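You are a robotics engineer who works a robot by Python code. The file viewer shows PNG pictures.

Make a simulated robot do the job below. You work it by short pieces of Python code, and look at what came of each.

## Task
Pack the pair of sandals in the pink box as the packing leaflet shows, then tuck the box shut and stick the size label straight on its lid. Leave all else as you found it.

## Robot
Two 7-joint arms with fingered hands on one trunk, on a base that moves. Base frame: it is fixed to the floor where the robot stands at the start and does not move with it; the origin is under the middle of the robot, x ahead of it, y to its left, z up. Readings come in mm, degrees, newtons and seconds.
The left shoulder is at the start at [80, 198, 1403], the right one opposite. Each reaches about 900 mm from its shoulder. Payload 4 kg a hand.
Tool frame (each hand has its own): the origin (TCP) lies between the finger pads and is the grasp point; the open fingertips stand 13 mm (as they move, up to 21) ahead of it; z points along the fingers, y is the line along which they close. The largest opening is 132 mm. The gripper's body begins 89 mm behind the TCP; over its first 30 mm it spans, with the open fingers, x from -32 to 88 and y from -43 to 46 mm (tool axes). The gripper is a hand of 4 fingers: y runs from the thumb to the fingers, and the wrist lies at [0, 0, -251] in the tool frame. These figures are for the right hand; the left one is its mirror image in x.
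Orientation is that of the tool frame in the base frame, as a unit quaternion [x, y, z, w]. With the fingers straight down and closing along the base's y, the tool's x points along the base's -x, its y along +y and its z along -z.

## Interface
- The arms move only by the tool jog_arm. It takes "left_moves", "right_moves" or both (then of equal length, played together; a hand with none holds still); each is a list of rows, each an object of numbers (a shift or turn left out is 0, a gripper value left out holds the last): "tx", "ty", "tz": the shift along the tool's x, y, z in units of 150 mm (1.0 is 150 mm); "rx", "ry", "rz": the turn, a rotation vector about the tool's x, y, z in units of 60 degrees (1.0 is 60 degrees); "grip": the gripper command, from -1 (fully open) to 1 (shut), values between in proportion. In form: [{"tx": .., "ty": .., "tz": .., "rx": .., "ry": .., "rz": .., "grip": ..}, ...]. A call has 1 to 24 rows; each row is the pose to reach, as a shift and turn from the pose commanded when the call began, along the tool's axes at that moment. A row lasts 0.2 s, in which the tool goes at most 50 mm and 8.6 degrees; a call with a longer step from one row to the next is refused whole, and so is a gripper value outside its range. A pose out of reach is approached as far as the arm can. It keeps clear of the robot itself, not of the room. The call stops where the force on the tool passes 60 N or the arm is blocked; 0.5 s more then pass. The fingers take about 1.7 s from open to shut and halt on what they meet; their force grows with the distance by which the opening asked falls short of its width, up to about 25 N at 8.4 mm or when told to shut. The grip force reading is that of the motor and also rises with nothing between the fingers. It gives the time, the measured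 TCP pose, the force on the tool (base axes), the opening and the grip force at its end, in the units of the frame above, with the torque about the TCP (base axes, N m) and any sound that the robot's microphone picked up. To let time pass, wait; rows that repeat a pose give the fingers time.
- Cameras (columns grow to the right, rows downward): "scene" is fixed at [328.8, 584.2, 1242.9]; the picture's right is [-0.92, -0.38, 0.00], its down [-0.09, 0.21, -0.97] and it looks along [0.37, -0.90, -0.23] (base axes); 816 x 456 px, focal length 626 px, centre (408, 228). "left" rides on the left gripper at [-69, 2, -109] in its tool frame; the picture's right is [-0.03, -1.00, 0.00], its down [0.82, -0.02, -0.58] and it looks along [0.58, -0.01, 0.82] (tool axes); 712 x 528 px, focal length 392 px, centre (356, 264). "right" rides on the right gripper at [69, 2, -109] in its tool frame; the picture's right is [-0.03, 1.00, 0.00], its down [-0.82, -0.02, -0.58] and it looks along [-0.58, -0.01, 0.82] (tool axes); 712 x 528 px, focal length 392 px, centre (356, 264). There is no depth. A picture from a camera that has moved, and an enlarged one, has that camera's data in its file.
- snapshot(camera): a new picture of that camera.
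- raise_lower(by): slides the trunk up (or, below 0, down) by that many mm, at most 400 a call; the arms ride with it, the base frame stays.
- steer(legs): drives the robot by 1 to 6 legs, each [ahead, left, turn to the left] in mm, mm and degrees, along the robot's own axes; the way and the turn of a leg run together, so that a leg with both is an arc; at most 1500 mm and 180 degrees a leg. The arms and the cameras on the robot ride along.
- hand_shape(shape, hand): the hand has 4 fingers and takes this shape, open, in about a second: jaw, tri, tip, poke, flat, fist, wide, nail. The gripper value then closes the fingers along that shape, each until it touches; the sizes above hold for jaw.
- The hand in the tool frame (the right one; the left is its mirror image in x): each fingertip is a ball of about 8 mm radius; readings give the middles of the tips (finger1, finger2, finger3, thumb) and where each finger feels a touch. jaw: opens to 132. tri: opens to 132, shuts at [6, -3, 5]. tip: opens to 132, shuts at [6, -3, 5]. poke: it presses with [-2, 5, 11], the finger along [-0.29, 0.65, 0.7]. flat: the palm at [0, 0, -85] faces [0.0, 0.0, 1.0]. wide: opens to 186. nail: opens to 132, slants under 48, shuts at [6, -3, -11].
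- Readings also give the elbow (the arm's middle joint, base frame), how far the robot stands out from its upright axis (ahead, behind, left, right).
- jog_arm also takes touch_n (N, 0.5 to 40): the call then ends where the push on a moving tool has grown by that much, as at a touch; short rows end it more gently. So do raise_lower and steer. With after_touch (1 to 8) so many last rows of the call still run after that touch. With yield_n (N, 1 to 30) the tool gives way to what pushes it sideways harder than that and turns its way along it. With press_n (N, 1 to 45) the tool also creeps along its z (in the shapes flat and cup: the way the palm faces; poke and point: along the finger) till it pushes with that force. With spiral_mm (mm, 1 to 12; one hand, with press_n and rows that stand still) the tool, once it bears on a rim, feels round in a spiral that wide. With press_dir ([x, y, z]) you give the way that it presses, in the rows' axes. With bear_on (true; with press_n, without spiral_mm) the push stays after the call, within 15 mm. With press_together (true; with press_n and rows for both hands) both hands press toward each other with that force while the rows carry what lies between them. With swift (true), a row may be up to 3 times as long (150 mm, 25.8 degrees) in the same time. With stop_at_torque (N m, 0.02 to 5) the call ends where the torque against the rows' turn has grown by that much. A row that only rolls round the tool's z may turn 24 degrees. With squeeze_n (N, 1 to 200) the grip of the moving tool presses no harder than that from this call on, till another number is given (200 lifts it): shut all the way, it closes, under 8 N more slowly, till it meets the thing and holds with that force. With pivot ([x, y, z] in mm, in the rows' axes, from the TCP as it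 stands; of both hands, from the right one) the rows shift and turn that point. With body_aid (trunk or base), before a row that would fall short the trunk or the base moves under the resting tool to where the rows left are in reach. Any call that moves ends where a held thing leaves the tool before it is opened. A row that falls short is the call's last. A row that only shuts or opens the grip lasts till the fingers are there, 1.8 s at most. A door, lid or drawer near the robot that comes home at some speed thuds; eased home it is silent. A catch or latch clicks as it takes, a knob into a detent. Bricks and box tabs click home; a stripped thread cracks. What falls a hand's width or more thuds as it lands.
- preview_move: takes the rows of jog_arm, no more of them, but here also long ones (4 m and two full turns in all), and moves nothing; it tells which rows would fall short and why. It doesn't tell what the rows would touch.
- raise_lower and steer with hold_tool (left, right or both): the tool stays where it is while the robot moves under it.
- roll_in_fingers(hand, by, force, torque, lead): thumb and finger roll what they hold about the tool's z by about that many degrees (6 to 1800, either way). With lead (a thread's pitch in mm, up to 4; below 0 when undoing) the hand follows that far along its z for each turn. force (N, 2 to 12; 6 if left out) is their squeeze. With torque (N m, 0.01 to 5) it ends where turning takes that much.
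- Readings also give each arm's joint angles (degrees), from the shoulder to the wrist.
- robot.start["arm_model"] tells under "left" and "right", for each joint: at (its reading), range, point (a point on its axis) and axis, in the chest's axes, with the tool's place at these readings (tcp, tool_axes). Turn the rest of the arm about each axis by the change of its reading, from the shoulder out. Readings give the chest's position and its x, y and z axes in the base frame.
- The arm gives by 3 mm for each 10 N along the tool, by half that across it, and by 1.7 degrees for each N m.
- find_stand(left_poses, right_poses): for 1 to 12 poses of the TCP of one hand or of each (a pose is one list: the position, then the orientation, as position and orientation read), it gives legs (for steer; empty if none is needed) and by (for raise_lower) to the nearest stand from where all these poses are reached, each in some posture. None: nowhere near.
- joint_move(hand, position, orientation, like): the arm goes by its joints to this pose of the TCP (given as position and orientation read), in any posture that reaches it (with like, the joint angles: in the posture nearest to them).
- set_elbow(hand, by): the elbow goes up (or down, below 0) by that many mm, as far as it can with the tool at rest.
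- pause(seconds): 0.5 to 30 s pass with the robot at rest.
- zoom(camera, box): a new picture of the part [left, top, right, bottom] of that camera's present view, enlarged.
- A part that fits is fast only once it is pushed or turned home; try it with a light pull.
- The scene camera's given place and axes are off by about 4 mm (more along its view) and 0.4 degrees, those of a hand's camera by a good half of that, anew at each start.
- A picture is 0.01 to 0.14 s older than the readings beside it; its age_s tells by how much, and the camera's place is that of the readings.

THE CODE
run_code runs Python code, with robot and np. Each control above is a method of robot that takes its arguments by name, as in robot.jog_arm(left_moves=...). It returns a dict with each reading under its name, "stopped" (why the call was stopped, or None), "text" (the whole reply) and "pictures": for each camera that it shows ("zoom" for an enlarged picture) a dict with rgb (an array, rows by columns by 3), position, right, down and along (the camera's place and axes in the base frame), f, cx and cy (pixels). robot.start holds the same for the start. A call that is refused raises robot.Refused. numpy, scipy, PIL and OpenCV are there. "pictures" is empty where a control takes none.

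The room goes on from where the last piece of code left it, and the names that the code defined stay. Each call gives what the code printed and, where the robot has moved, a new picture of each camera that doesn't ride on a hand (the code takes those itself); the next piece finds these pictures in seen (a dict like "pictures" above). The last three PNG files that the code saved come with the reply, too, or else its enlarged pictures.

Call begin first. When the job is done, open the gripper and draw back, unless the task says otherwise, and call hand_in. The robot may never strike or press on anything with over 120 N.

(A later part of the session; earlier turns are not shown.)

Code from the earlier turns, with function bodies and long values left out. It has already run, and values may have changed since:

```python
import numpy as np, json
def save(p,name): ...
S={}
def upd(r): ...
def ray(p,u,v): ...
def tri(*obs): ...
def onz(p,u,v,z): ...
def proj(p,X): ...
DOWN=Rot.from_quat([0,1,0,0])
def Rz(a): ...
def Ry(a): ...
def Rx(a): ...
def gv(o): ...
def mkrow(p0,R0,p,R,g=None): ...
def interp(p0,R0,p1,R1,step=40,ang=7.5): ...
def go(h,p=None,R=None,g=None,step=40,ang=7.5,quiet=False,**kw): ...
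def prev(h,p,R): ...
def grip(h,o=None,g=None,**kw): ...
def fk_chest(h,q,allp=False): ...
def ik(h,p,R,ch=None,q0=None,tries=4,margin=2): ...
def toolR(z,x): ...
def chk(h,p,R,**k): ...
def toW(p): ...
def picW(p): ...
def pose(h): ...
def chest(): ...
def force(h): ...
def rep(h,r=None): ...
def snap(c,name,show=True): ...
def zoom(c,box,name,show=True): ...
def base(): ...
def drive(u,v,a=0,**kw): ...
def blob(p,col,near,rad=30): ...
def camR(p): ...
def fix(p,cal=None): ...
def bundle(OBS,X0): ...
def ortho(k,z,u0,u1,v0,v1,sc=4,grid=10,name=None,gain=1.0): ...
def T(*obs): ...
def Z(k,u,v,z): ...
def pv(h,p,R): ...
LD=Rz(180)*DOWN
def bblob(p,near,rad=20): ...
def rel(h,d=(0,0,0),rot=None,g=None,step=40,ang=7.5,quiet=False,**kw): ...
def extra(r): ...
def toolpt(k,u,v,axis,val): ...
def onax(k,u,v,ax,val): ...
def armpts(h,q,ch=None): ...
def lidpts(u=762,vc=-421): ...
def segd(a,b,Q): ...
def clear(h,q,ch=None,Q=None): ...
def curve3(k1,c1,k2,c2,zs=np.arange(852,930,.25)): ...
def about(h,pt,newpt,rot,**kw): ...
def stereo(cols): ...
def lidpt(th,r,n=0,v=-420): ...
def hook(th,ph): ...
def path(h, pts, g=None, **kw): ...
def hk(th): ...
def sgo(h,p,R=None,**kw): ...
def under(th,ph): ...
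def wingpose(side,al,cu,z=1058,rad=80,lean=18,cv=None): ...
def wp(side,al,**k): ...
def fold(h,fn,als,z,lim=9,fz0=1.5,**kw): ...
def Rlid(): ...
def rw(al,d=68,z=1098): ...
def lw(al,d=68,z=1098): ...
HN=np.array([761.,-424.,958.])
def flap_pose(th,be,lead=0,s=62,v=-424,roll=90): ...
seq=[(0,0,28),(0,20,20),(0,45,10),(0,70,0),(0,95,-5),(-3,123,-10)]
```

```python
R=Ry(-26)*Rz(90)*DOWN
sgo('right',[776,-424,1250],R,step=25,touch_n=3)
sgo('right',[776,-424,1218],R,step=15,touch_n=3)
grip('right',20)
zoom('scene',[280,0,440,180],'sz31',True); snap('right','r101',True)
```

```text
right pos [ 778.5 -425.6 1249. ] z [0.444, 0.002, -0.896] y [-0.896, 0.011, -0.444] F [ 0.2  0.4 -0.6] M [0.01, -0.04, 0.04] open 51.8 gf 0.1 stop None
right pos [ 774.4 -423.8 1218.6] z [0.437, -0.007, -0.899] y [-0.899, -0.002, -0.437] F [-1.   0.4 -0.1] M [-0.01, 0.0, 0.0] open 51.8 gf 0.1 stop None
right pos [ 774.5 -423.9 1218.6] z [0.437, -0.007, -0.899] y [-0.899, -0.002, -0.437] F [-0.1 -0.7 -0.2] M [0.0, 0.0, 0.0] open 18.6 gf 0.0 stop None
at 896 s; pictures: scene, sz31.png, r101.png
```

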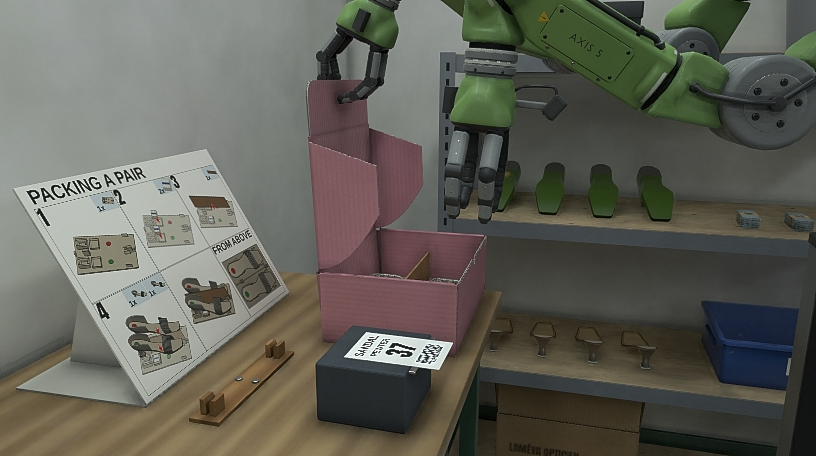

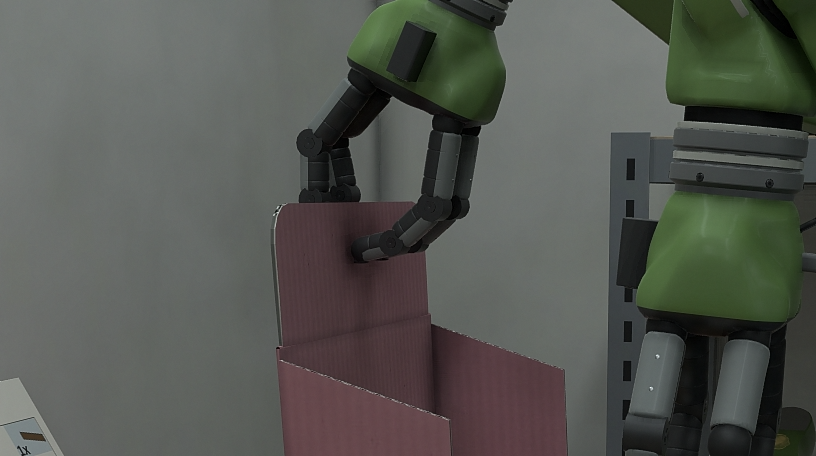

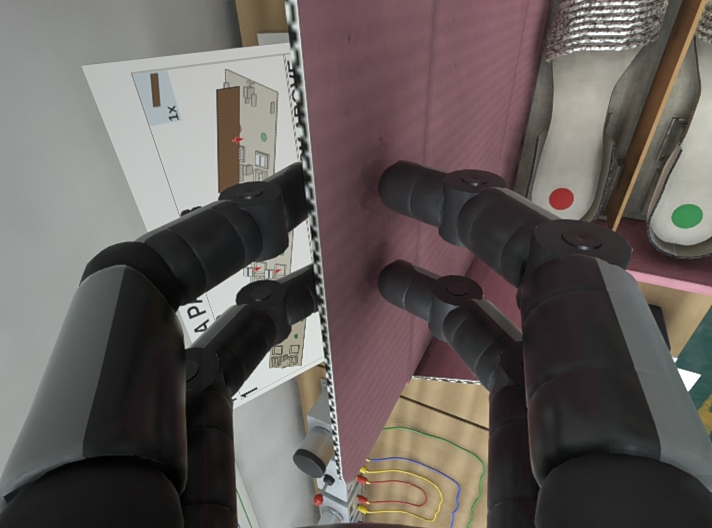

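```python
grip('right',g=1)
zoom('scene',[280,0,480,290],'sz32',True)
print(S['right_fingertips'])
```

```text
> right_touch: [[17.8, 2.0, 6.9], [-18.9, 2.5, 7.0], [-17.9, -1.7, 2.9], [18.4, -2.0, 1.8]]
right pos [ 773.3 -424.3 1219. ] z [0.431, -0.005, -0.902] y [-0.902, -0.005, -0.431] F [-0.2  0.5 -0.3] M [-0.01, 0.2, 0.01] open 1.1 gf 24.7 stop None
[[18.5, 7.0, 4.9], [-18.1, 6.7, 4.4], [-17.8, -6.2, 4.2], [17.9, -5.5, 3.4]]
at 898 s; pictures: scene, sz32.png
```

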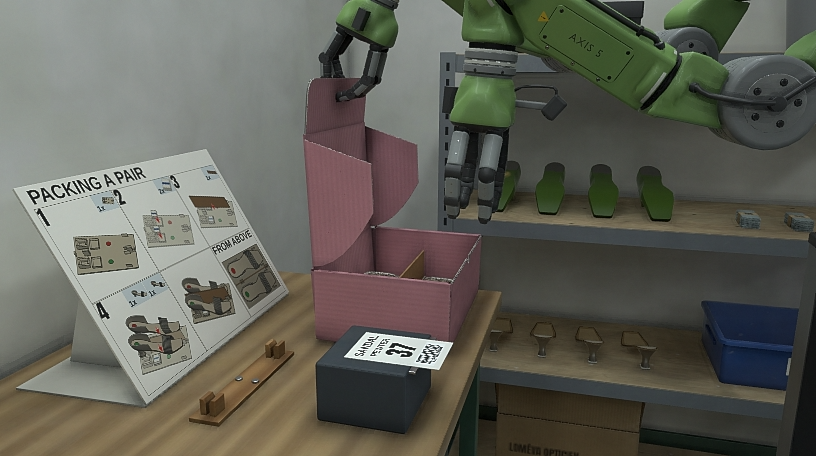

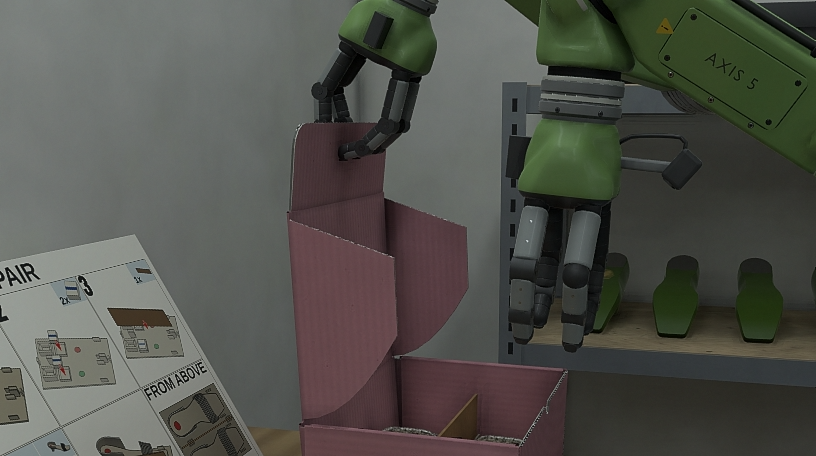

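```python
r=robot.pause(seconds=1.0); upd(r); rep('right'); print(S.get('right_mean force'))
zoom('scene',[300,215,500,365],'sz33',True)
```

```text
right pos [ 773.4 -424.3 1219. ] z [0.431, -0.005, -0.902] y [-0.902, -0.005, -0.431] F [-1.2 -0.4  0. ] M [0.0, 0.18, 0.0] open 1.1 gf 24.8 stop None
[-0.98, 0.14, -0.14]
at 899 s; pictures: scene, sz33.png
```

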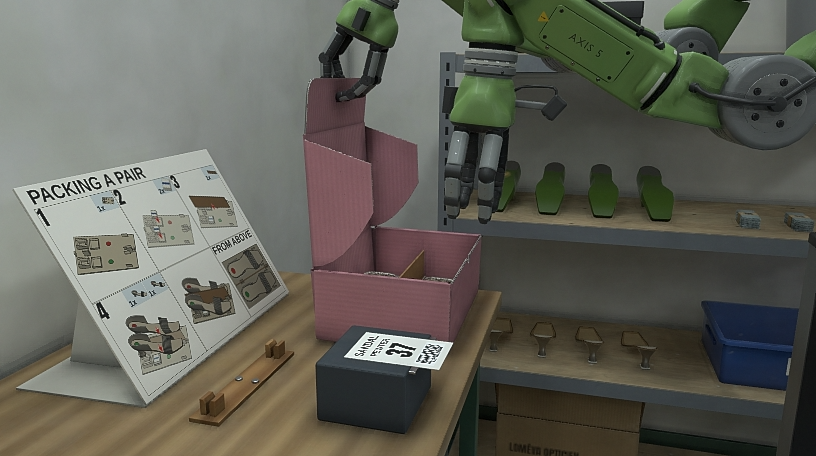

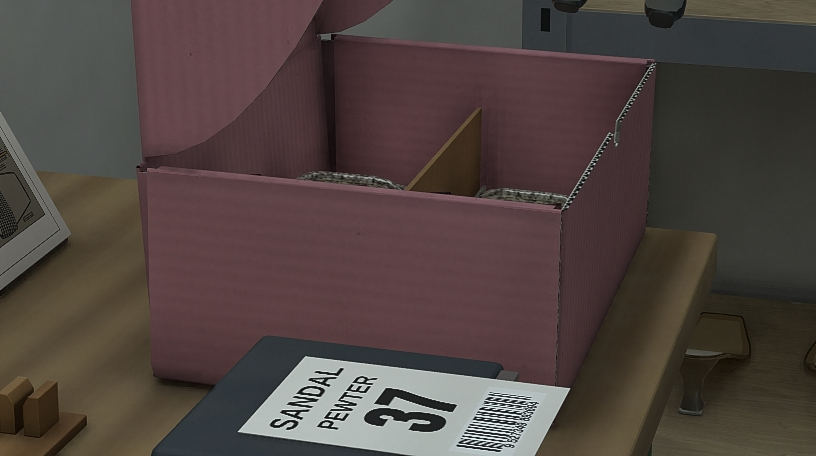

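```python
print('hinge L',onax('sz33',139,168,1,-285),'R',onax('sz33',320,38,1,-559))
print('corner bottom back L',onax('sz33',153,377,1,-277),'wall top back L',onax('sz33',149,170,1,-277),'front top L',onax('sz33',561,212,1,-279),'front top R',onax('sz33',654,62,1,-569))
print('before: wall top back L',onax('sz30',346,423,1,-277),'front top L',onax('sz30',631,446,1,-279),'R',onax('sz30',690,345,1,-569))
print('flap crease L',onax('sz32',288,212,1,-288),'R',onax('sz32',385,193,1,-556),'flap top L',onax('sz32',295,135,1,-291))
```

```text
hinge L [ 772.5 -285.   959.4] R [ 771.  -559.   962.4]
corner bottom back L [ 765.3 -277.   852. ] wall top back L [ 763.5 -277.   961.6] front top L [ 557.6 -279.   958.1] front top R [ 560.4 -569.   958.9]
before: wall top back L [ 755.1 -277.   957.4] front top L [ 547.1 -279.   958.5] R [ 550.9 -569.   957.6]
flap crease L [ 778.3 -288.  1162.1] R [ 778.3 -556.  1161.1] flap top L [ 770.  -291.  1230.9]
at 899 s; pictures: none, as the robot has not moved
```

```python
HN=np.array([770.,-424.,958.])
def fp(th,be,ga,s=54,v=-424):
    t=np.radians(th); b=np.radians(th+be)
    R=Ry(-ga)*Rz(90)*DOWN
    p=np.array([HN[0]-200*np.sin(t)-s*np.sin(b),v,HN[2]+200*np.cos(t)+s*np.cos(b)])
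    return p-R.apply([0,0,4.5]),R
def fseq(seq,lim=12):
    for a in seq:
        p,R=fp(*a); t=pv('right',p,R)
        if 'short' in t: print(t); return
        go('right',p,R,step=6,ang=3.4,quiet=True); f=force('right')
        print(a,p.round(1),pose('right')[0].round(1),np.round(f,1),S['right_moment'],S['right_opening'],S.get('stopped'))
        if S.get('stopped') or np.linalg.norm(f)>lim: print('halt'); return
print(fp(-2,9,26)[0])
fseq([(-2,10,26),(-2,22,34),(-2,36,45),(-2,50,57)])
zoom('scene',[280,0,500,365],'sz34',True)
```

```text
[ 768.4 -424.  1215.5]
(-2, 10, 26) [ 767.5 -424.  1215.4] [ 766.  -422.7 1216.4] [-1.2 -0.7  1.4] [-0.07, 0.14, 0.04] 1.5 None
(-2, 22, 34) [ 756.  -424.  1212.4] [ 757.1 -424.  1215. ] [-2.1 -0.3  5.5] [-0.1, 0.26, 0.03] 1.6 None
(-2, 36, 45) [ 743.6 -424.  1205.8] [ 742.3 -424.  1209.3] [-1.7  0.6 11.5] [-0.12, 0.16, 0.05] 1.7 None
(-2, 50, 57) [ 733.1 -424.  1196.5] [ 734.  -423.8 1194.7] [-1.2 -1.1  8.9] [0.03, -0.04, 0.0] 1.8 None
at 904 s; pictures: scene, sz34.png
```

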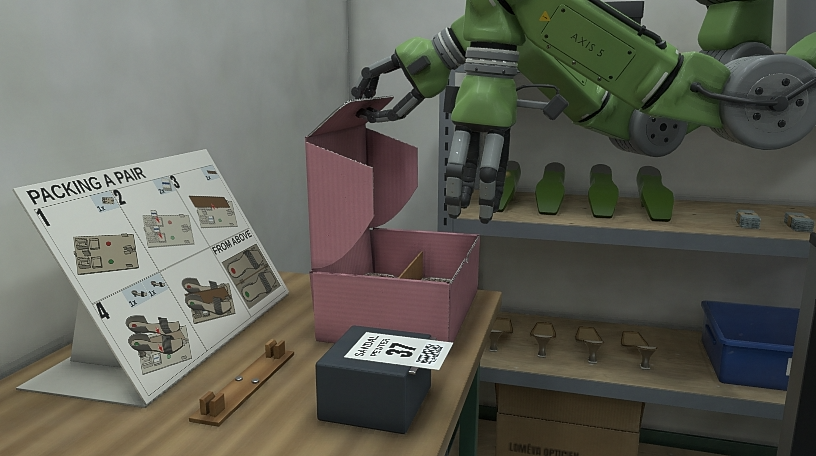

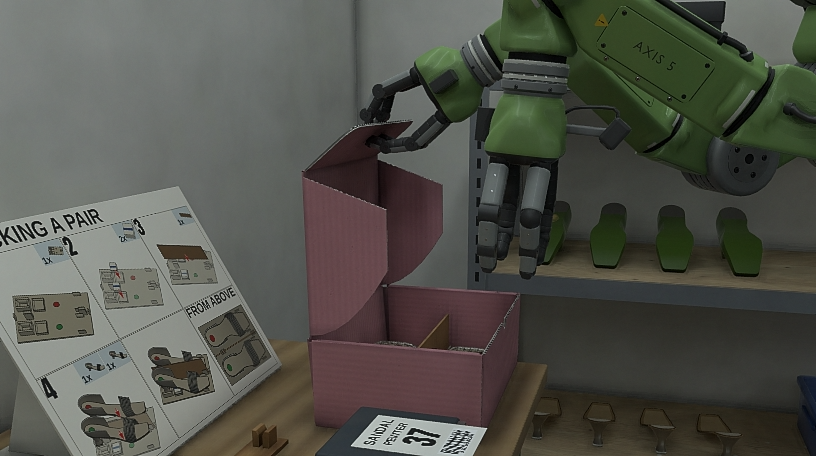

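```python
fseq([(-2,65,68),(-2,80,80),(-2,95,92)],lim=14)
zoom('scene',[280,60,460,260],'sz35',True); snap('right','r102',True)
```

```text
(-2, 65, 68) [ 724.7 -424.  1184.1] [ 724.8 -424.  1183. ] [-1.9  1.1  7.3] [0.02, 0.0, 0.0] 1.8 None
(-2, 80, 80) [ 719.7 -424.  1169.9] [ 718.6 -423.5 1167.2] [-1.1 -0.9  4.6] [0.08, -0.04, -0.01] 1.9 None
(-2, 95, 92) [ 718.6 -424.  1154.9] [ 719.3 -422.8 1154.7] [-1.2  1.   5.9] [0.08, -0.09, -0.01] 1.8 None
at 908 s; pictures: scene, sz35.png, r102.png
```

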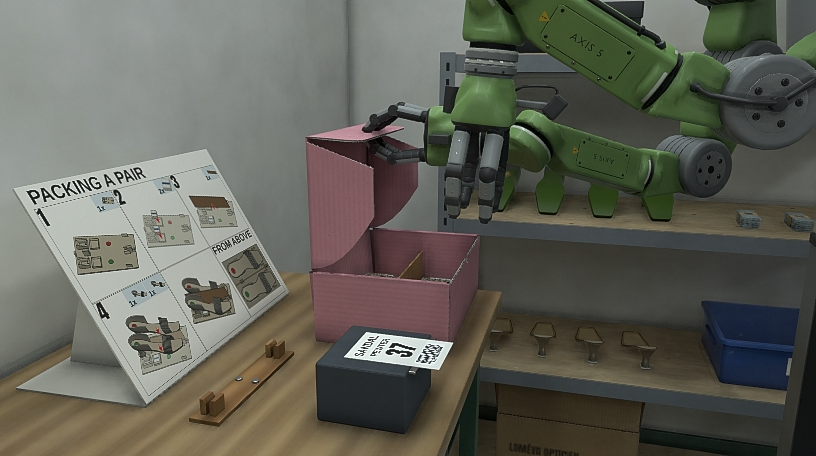

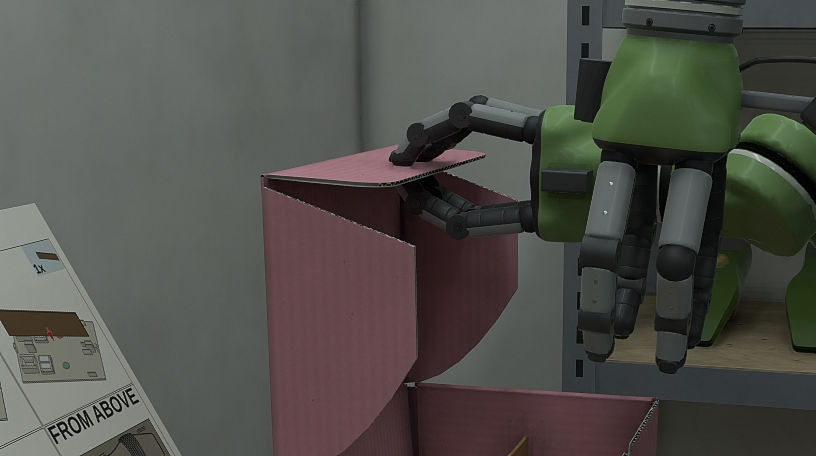

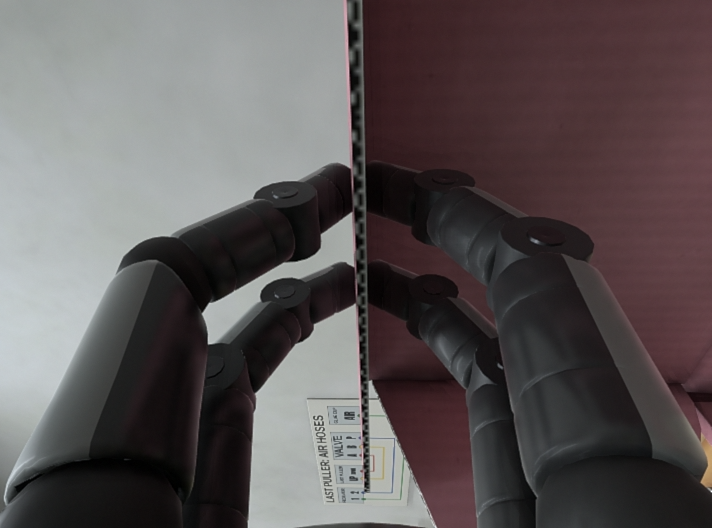

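```python
fseq([(-2,103,99),(-2,109,104)],lim=14)
zoom('scene',[280,100,420,200],'sz36',True)
fseq([(-2,95,92),(-2,80,80)],lim=14)
grip('right',44)
p,R=fp(-2,78,78,s=125); sgo('right',p,R,step=25)
zoom('scene',[280,60,500,365],'sz37',True)
```

```text
(-2, 103, 99) [ 719.5 -424.  1146.9] [ 718.5 -424.5 1147.1] [-1.7  3.2  4. ] [0.02, -0.03, 0.02] 1.8 None
(-2, 109, 104) [ 721. -424. 1141.] [ 722.6 -424.7 1141.4] [-0.9 -0.2  4.5] [0.06, -0.03, 0.03] 1.7 None
(-2, 95, 92) [ 718.6 -424.  1154.9] [ 718.5 -423.5 1153.3] [-0.8  1.8  3.4] [0.07, -0.03, 0.02] 1.7 None
(-2, 80, 80) [ 719.7 -424.  1169.9] [ 719.9 -423.4 1169. ] [-0.3  2.   0.2] [0.02, 0.04, 0.01] 1.7 None
right pos [ 721.  -424.  1169.2] z [0.984, 0.003, -0.177] y [-0.177, -0.001, -0.984] F [-0.1  0.4 -0.6] M [0.02, 0.01, 0.01] open 42.6 gf 0.2 stop None
right pos [ 649.3 -425.  1190.2] z [0.978, -0.007, -0.206] y [-0.206, 0.002, -0.978] F [-0.6  0.1  0.3] M [-0.0, 0.05, 0.02] open 42.9 gf 0.1 stop None
at 915 s; pictures: scene, sz36.png, sz37.png
```

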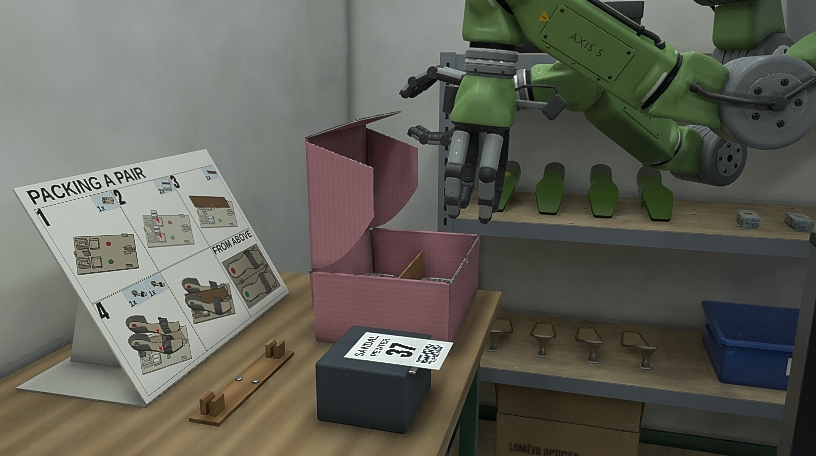

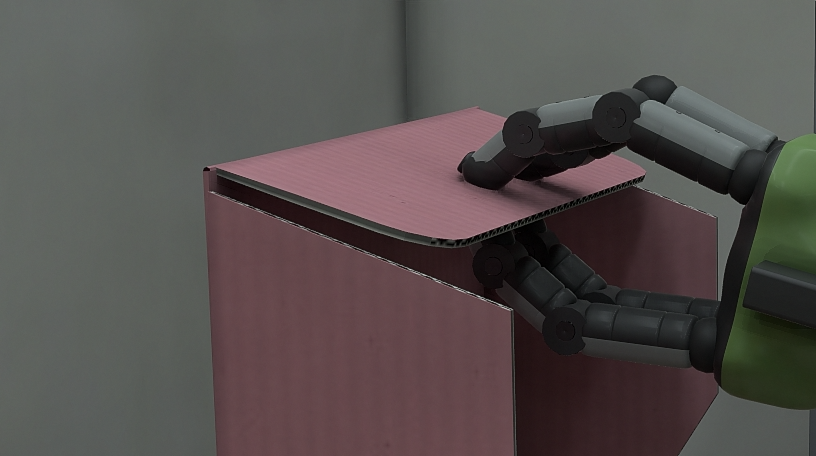

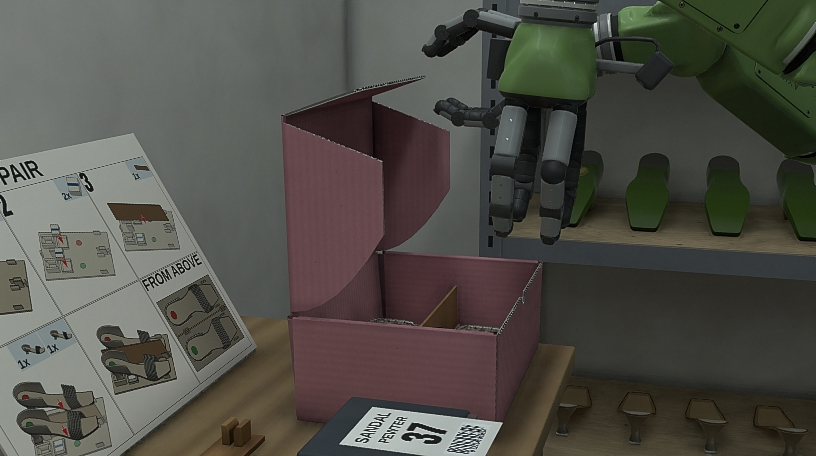

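```python
print('flap crease L',onax('sz37',282,117,1,-288),'hinge L',onax('sz37',289,318,1,-285),'R',onax('sz37',377,253,1,-559),'flap tip R',onax('sz37',424,77,1,-548),'crease R',onax('sz37',372,96,1,-556))
def lp(th,r,n,v=-424):
    t=np.radians(th)
    return np.array([HN[0]-r*np.sin(t)+n*np.cos(t),v,HN[2]+r*np.cos(t)+n*np.sin(t)])
def hk2(th,ga=25,r=182,n=9.5,v=-424):
    R=Ry(-ga)*DOWN
    return lp(th,r,n,v)-R.apply([18,0,5]),R
for th in (-8,0,20,40,60,70): 
    p,R=hk2(th); chk('right',p,R)
sgo('right',[640,-424,1215],Ry(-50)*Rz(50)*DOWN,g=1)
sgo('right',[680,-424,1225],Ry(-25)*DOWN)
sgo('right',[826,-424,1200],Ry(-25)*DOWN,touch_n=3)
```

```text
flap crease L [ 775.3 -288.  1157.3] hinge L [ 774.4 -285.   955.4] R [ 774.6 -559.   958.8] flap tip R [ 708.2 -548.  1183. ] crease R [ 777.2 -556.  1158.5]
right [ 818.9 -424.  1149. ] err 0.0 [-20.1  42.9  25.7  49.7 133.1 116.1  68.6]
right [ 793.7 -424.  1152.1] err 0.0 [-21.   36.2  31.5  54.3 129.4 121.8  65.6]
right [ 730.9 -424.  1144.4] err 0.0 [-23.6  19.9  43.8  63.8 122.3 131.3  61. ]
right [ 674.5 -424.  1115.7] err 0.0 [-26.5   5.4  50.1  72.8 119.6 133.4  61.7]
right [ 631.3 -424.  1069.4] err 0.0 [-29.3  -4.8  48.5  81.5 121.7 128.8  67.7]
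right [ 616.4 -424.  1041.3] err 0.0 [-30.3  -8.   45.6  84.5 124.3 124.2  72. ]
right pos [ 640.8 -423.6 1213.3] z [0.767, 0.003, -0.642] y [-0.493, 0.642, -0.587] F [ 0.3 -0.3 -0.2] M [0.02, -0.01, 0.03] open 0.0 gf 25.1 stop None
right pos [ 678.5 -423.5 1224.3] z [0.415, -0.003, -0.91] y [0.001, 1.0, -0.003] F [-0.1  0.   0.2] M [0.01, -0.04, 0.0] open 0.0 gf 24.7 stop None
right pos [ 828.2 -425.5 1198.5] z [0.426, -0.002, -0.905] y [0.002, 1.0, -0.001] F [ 0.1 -0.  -0.8] M [-0.01, -0.02, 0.01] open 0.0 gf 25.1 stop None
at 927 s; pictures: scene
```

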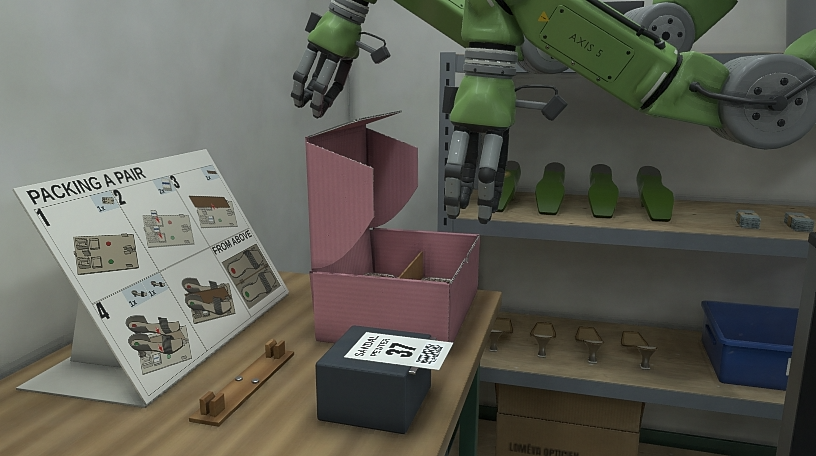

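```python
HN=np.array([769.,-424.,958.])
p,R=hk2(-9); sgo('right',p,R,step=20,touch_n=3)
def lower(ths,lim=4,**k):
    for th in ths:
        p,R=hk2(th,**k); go('right',p,R,step=6,quiet=True); f=force('right')
        print(th,pose('right')[0].round(1),np.round(f,1),S.get('stopped'))
        if S.get('stopped') or np.linalg.norm(f)>lim: print('halt'); return
lower((-3,3,9,15,21,27))
zoom('scene',[280,100,500,365],'sz38',True); snap('right','r103',True)
```

```text
right pos [ 822.5 -421.9 1150.5] z [0.426, 0.0, -0.905] y [-0.0, 1.0, 0.0] F [-0.3  0.3  1. ] M [-0.0, -0.02, -0.01] open 0.0 gf 25.1 stop None
-3 [ 801.1 -425.  1151.3] [-0.2 -0.5  0. ] None
3 [ 783.6 -423.1 1153.2] [ 0.1 -0.6  0.3] None
9 [ 765.  -424.8 1150.7] [ 0.  -0.7  0.7] None
15 [ 743.6 -423.4 1149. ] [ 0.3 -0.8 -0.7] None
21 [ 727.1 -424.4 1143.8] [0.2 0.7 0.2] None
27 [ 710.4 -423.9 1136.6] [0.8 0.4 0.4] None
at 936 s; pictures: scene, sz38.png, r103.png
```

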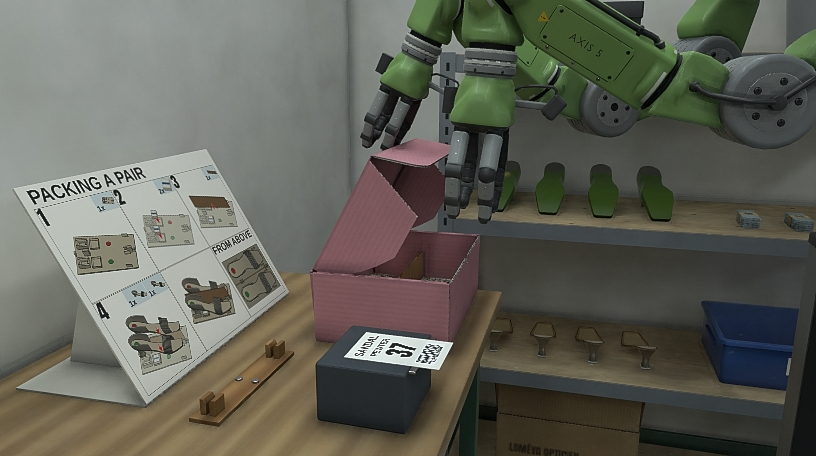

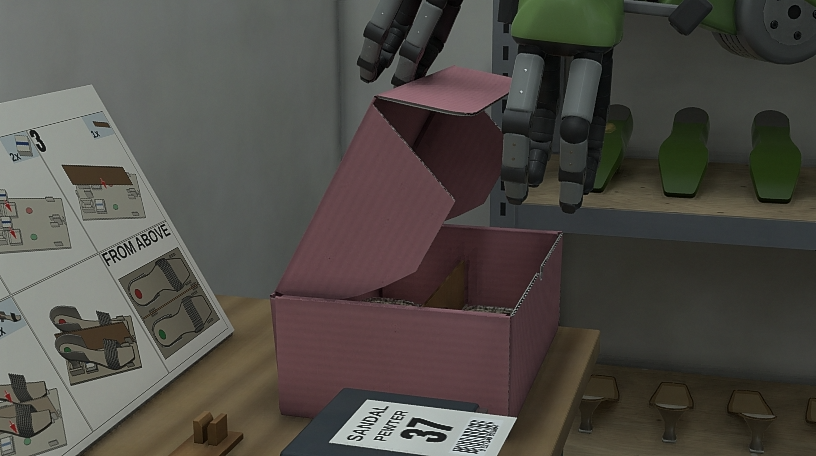

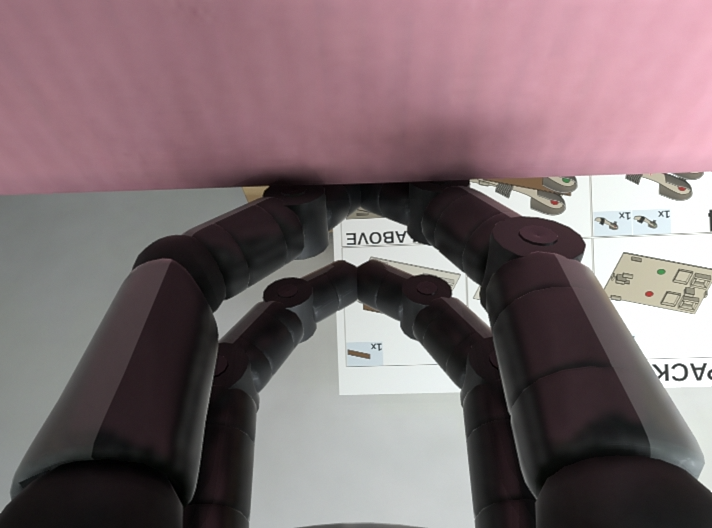

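```python
lower((33,39,45,50,55,60))
zoom('scene',[300,160,510,365],'sz39',True)
```

```text
33 [ 691.7 -424.4 1128.6] [ 0.6 -0.1  0.1] None
39 [ 674.5 -424.7 1116. ] [ 0.6  0.5 -0.3] None
45 [ 662.8 -424.7 1106. ] [0.  0.  0.6] None
50 [ 649.9 -421.2 1093.6] [ 0.  -0.8  0.7] None
55 [ 638.6 -424.2 1082.4] [1.4 0.4 0.4] None
60 [ 629.1 -424.2 1069.3] [-0.5 -0.   1.3] None
at 942 s; pictures: scene, sz39.png
```

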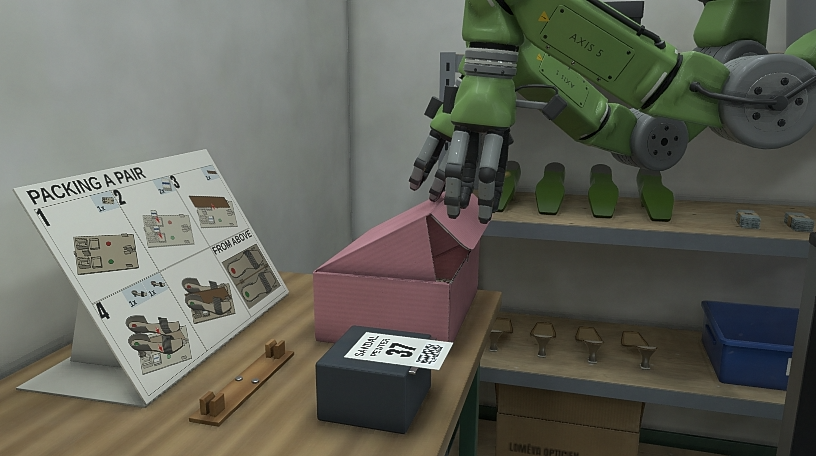

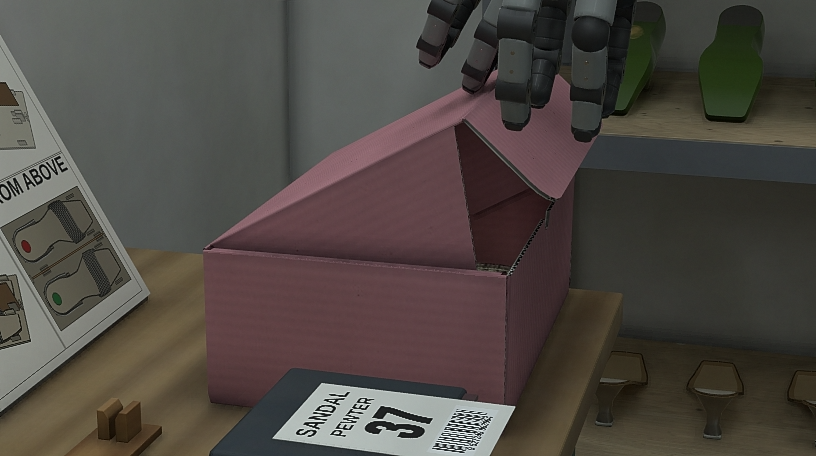

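```python
print('crease L',onax('sz39',462,121,1,-288),'tip L',onax('sz39',553,200,1,-303),'wall top L',onax('sz39',507,274,1,-279),'hinge',onax('sz39',205,249,1,-285))
for th in (50,40,32):
    p,R=hk2(th); go('right',p,R,step=15,quiet=True)
zoom('scene',[300,130,510,365],'sz40',True)
p,R=hk2(32,v=-522,n=16); sgo('right',p,R,step=30)
lower((40,47,54,60),v=-522)
def ball(th,be,s=62,v=-405):
    b=np.radians(th+be); c=lp(th,200,0,v)
    return c+np.array([-s*np.sin(b)+9.5*np.cos(b),0,s*np.cos(b)+9.5*np.sin(b)])-LD.apply([18,0,5])
for a in ((60,55),(60,80),(62,102),(68,102)): print(a,ball(*a).round(1)); chk('left',ball(*a),LD)
```

```text
crease L [ 591.2 -288.  1055.9] tip L [ 534.6 -303.  1004.5] wall top L [ 558.8 -279.   960.4] hinge [ 768.9 -285.   957.1]
right pos [ 702.8 -523.2 1132.2] z [0.419, -0.003, -0.908] y [-0.001, 1.0, -0.003] F [-0.7  0.1 -0.8] M [0.0, 0.0, 0.0] open 0.0 gf 25.4 stop None
40 [ 672.  -519.6 1116.7] [ 0.   0.2 -0.6] None
47 [ 655.6 -522.2 1101.8] [-0.   0.5 -0.5] None
54 [ 642.8 -522.6 1085. ] [ 1.  -0.  -0.5] None
60 [ 629.2 -522.8 1069.7] [-0.4  0.   1.1] None
(60, 55) [ 517.6 -405.  1045.4]
left [ 517.6 -405.  1045.4] err 0.0 [-28.3 -20.4  73.1  64.8 107.9 161.6  46.6]
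(60, 80) [ 530.7 -405.  1021.6]
left [ 530.7 -405.  1021.6] err 0.0 [-27.4 -16.5  66.3  65.2 114.9 153.8  52.7]
(62, 102) [ 548.2 -405.   999.9]
left [ 548.2 -405.   999.9] err 0.0 [-26.3 -12.4  61.4  62.8 121.5 145.9  58.2]
(68, 102) [ 545.4 -405.   978.5]
left [ 545.4 -405.   978.5] err 0.0 [-26.5 -13.1  59.4  62.6 126.  140.   62.9]
at 953 s; pictures: scene, sz40.png
```

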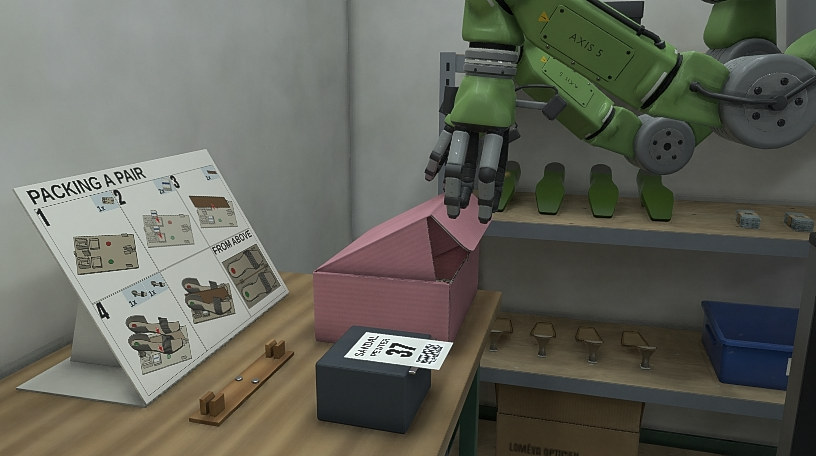

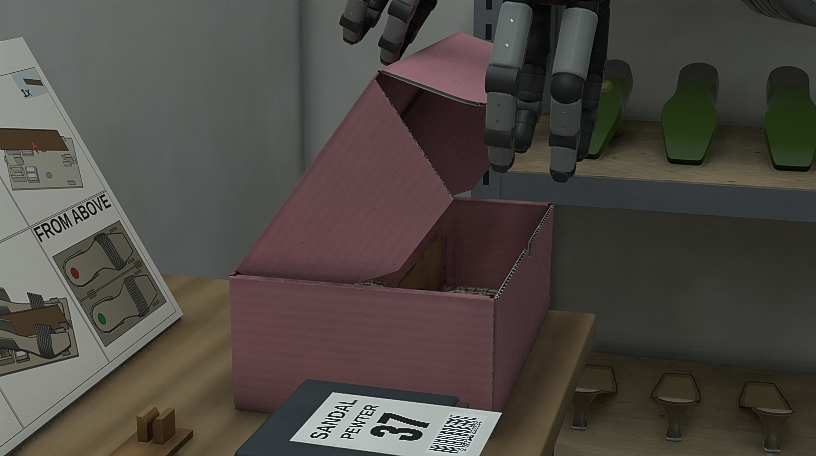

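```python
sgo('left',[500,-300,1075],LD,g=1)
sgo('left',[503,-402,1055],LD,touch_n=3)
snap('left','l100',True); zoom('scene',[390,150,520,310],'sz41',True)
```

```text
left pos [ 498.9 -302.3 1076.3] z [-0.002, 0.004, -1.0] y [0.007, -1.0, -0.004] F [0.4 0.1 0. ] M [-0.02, -0.01, 0.02] open 15.7 gf 0.1 stop None
left pos [ 503.6 -400.9 1054.1] z [-0.0, -0.004, -1.0] y [-0.001, -1.0, 0.004] F [-0.4  0.2  0.1] M [-0.02, -0.02, 0.01] open 0.0 gf 24.6 stop None
at 959 s; pictures: scene, l100.png, sz41.png
```

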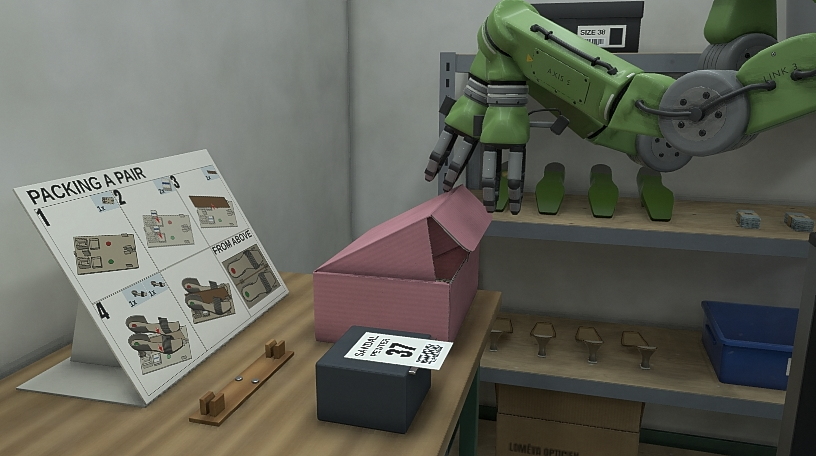

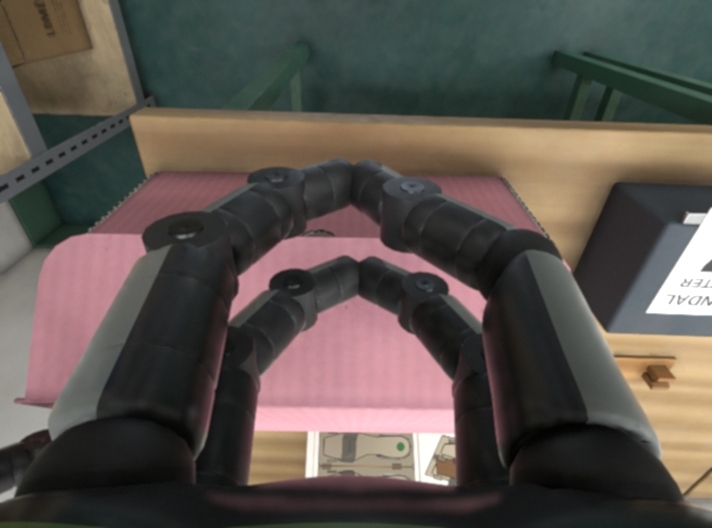

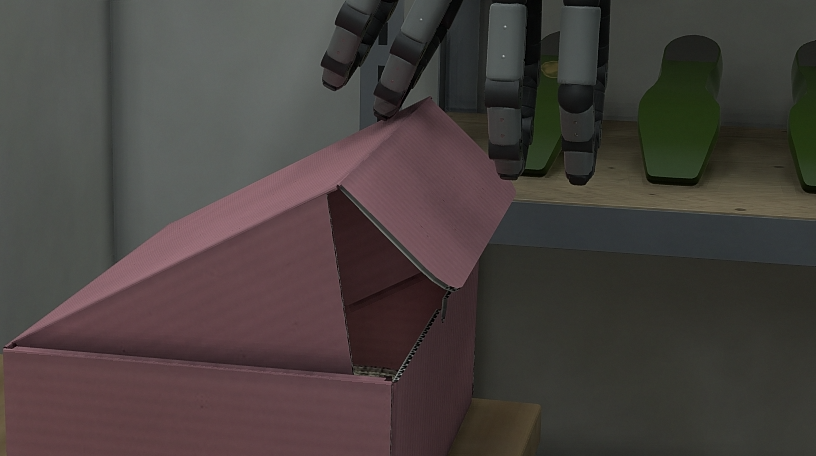

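```python
def ball(th,be,s=62,v=-402):
    b=np.radians(th+be); c=lp(th,202,0,v)
    return c+np.array([-s*np.sin(b)+9.5*np.cos(b),0,s*np.cos(b)+9.5*np.sin(b)])-LD.apply([18,0,5])
for be in (62,72,82,92,102):
    p=ball(60,be); go('left',p,LD,step=4,quiet=True); print(be,p.round(1),pose('left')[0].round(1),force('left').round(1),force('right').round(1),S.get('stopped'))
    if S.get('stopped') or np.linalg.norm(force('left'))>6: break
zoom('scene',[390,170,520,310],'sz42',True); snap('left','l101',True)
```

```text
62 [ 518.4 -402.  1039.2] [ 519.2 -401.6 1040.6] [-0.2 -0.4  0.3] [-0.6 -0.3  1.7] None
72 [ 523.6 -402.  1029.6] [ 523.2 -402.2 1028.4] [ 0.4 -0.6 -0.1] [0.6 0.4 1. ] None
82 [ 530.4 -402.  1021. ] [ 531.6 -402.2 1021.1] [-0.5  0.3  0.6] [-0.1 -0.2  0.3] None
92 [ 538.6 -402.  1013.7] [ 537.6 -401.4 1014.8] [-1.4 -0.   0.8] [ 0.2  0.3 -0.1] None
102 [ 547.9 -402.  1008. ] [ 548.1 -403.  1008. ] [-2.8  1.   1.4] [-0.1 -1.4  0.1] None
at 965 s; pictures: scene, sz42.png, l101.png
```

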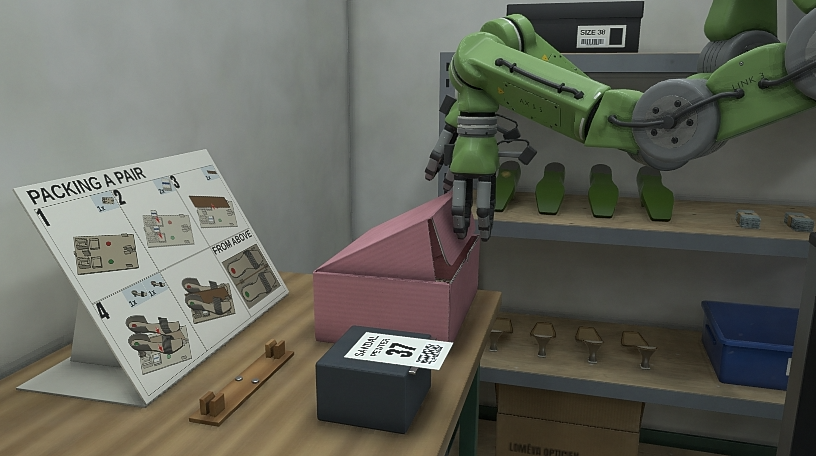

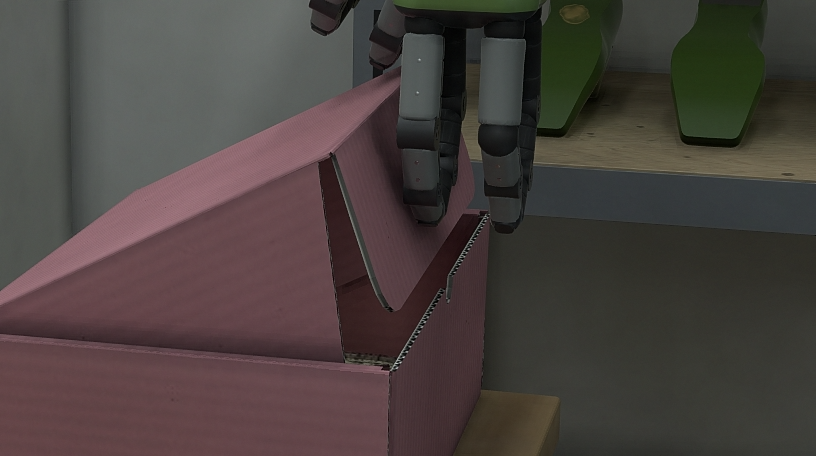

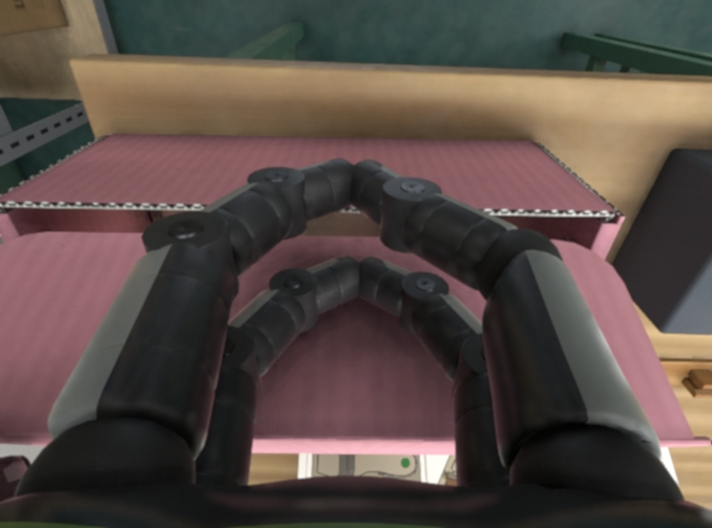

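```python
tip=onax('sz42',391,310,1,-304); print('tip',tip,'crease',onax('sz42',331,154,1,-288),'wall',onax('sz42',392,369,1,-279),onax('sz42',487,213,1,-569))
for px in ((60,231),(300,236),(560,240)): print('flap edge',onax('l101',*px,2,tip[2]))
for px in ((30,209),(300,213),(590,218)): print('wall inner edge',onax('l101',*px,2,959.5))
for px in ((30,202),(590,211)): print('wall outer edge',onax('l101',*px,2,959.5))
```

```text
tip [ 563.9 -304.   979.1] crease [ 588.2 -288.  1051.9] wall [ 557.9 -279.   960.2] [ 563.5 -569.   958.7]
flap edge [ 563.4 -525.2  979.1]
flap edge [ 562.5 -427.   979.1]
flap edge [ 560.8 -319.1  979.1]
wall inner edge [ 564.4 -550.9  959.5]
wall inner edge [ 562.3 -429.3  959.5]
wall inner edge [ 560.5 -297.   959.5]
wall outer edge [ 560.9 -549.3  959.5]
wall outer edge [ 556.9 -298.4  959.5]
at 965 s; pictures: none, as the robot has not moved
```

```python
def st(h,p,R=None):
    go(h,p,R,step=4,quiet=True); print(h,np.round(p,1),pose(h)[0].round(1),'FL',force('left').round(1),'FR',force('right').round(1),S.get('stopped'))
st('left',[552,-402,1005],LD)
st('right',*hk2(63,v=-522))
st('left',[550.5,-402,994],LD)
st('right',*hk2(66,v=-522))
zoom('scene',[410,220,500,300],'sz43',True); snap('left','l102',True)
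```

```text
left [ 552 -402 1005] [ 549.6 -400.4 1004.2] FL [-2.3 -1.7  1.5] FR [ 0.6  0.  -0.2] None
right [ 625.4 -522.  1061.2] [ 625.5 -521.7 1062.5] FL [-2.2 -0.7 -1. ] FR [ 0.7 -1.3  1.8] None
left [ 550.5 -402.   994. ] [ 550.7 -402.3  994.2] FL [-2.5  2.2  1.3] FR [0.5 0.8 0.4] None
right [ 620.8 -522.  1052.8] [ 621.9 -522.3 1053.3] FL [-3.5  1.  -1.4] FR [1.2 0.5 1.3] None
at 969 s; pictures: scene, sz43.png, l102.png
```

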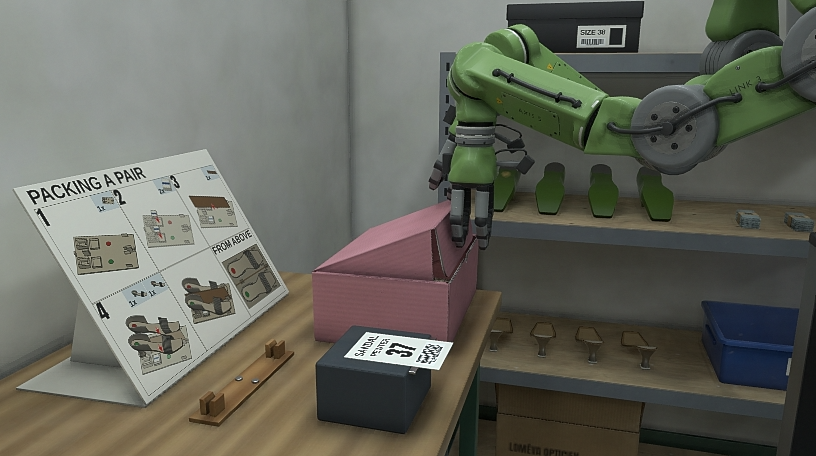

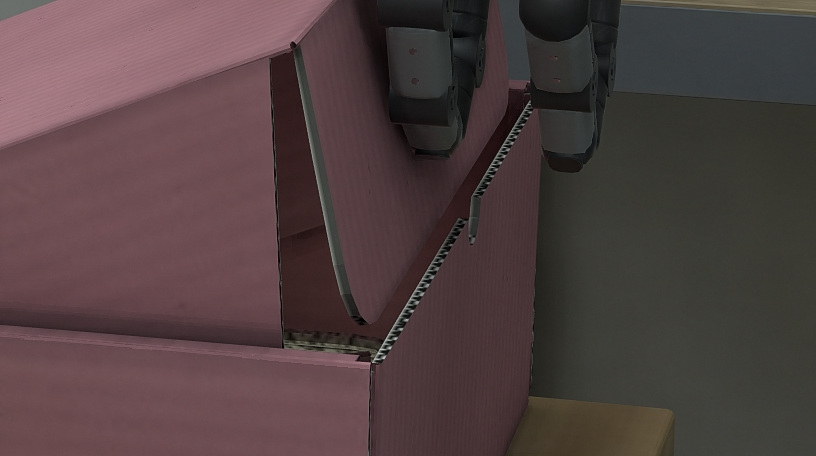

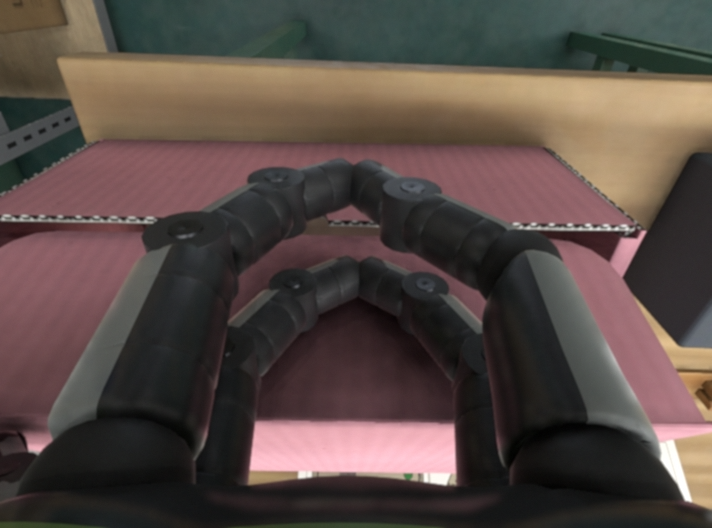

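```python
print('tip',onax('sz43',364,323,1,-304),'wall',onax('sz43',374,363,1,-279))
st('left',[549.5,-402,986],LD)
st('right',*hk2(69,v=-522))
st('left',[548,-402,979],LD)
st('right',*hk2(72,v=-522))
zoom('scene',[410,220,500,300],'sz44',True); snap('left','l103',True)
```

```text
tip [ 567.3 -304.   961.4] wall [ 559.5 -279.   959.5]
left [ 549.5 -402.   986. ] [ 549.3 -403.4  986.7] FL [-2.5  0.8  0.7] FR [-0.6  0.2  0.4] None
right [ 616.7 -522.  1044.2] [ 618.3 -522.1 1046.6] FL [-3.  -0.1 -1.4] FR [ 1.2 -0.2  2. ] None
left [ 548 -402  979] [ 549.2 -400.6  979.8] FL [-1.   1.   0.4] FR [0.9 0.5 0. ] None
right [ 613.  -522.  1035.4] [ 614.2 -523.6 1035.7] FL [-0.9 -0.1 -0.4] FR [-0.8  0.8  1.8] None
at 973 s; pictures: scene, sz44.png, l103.png
```

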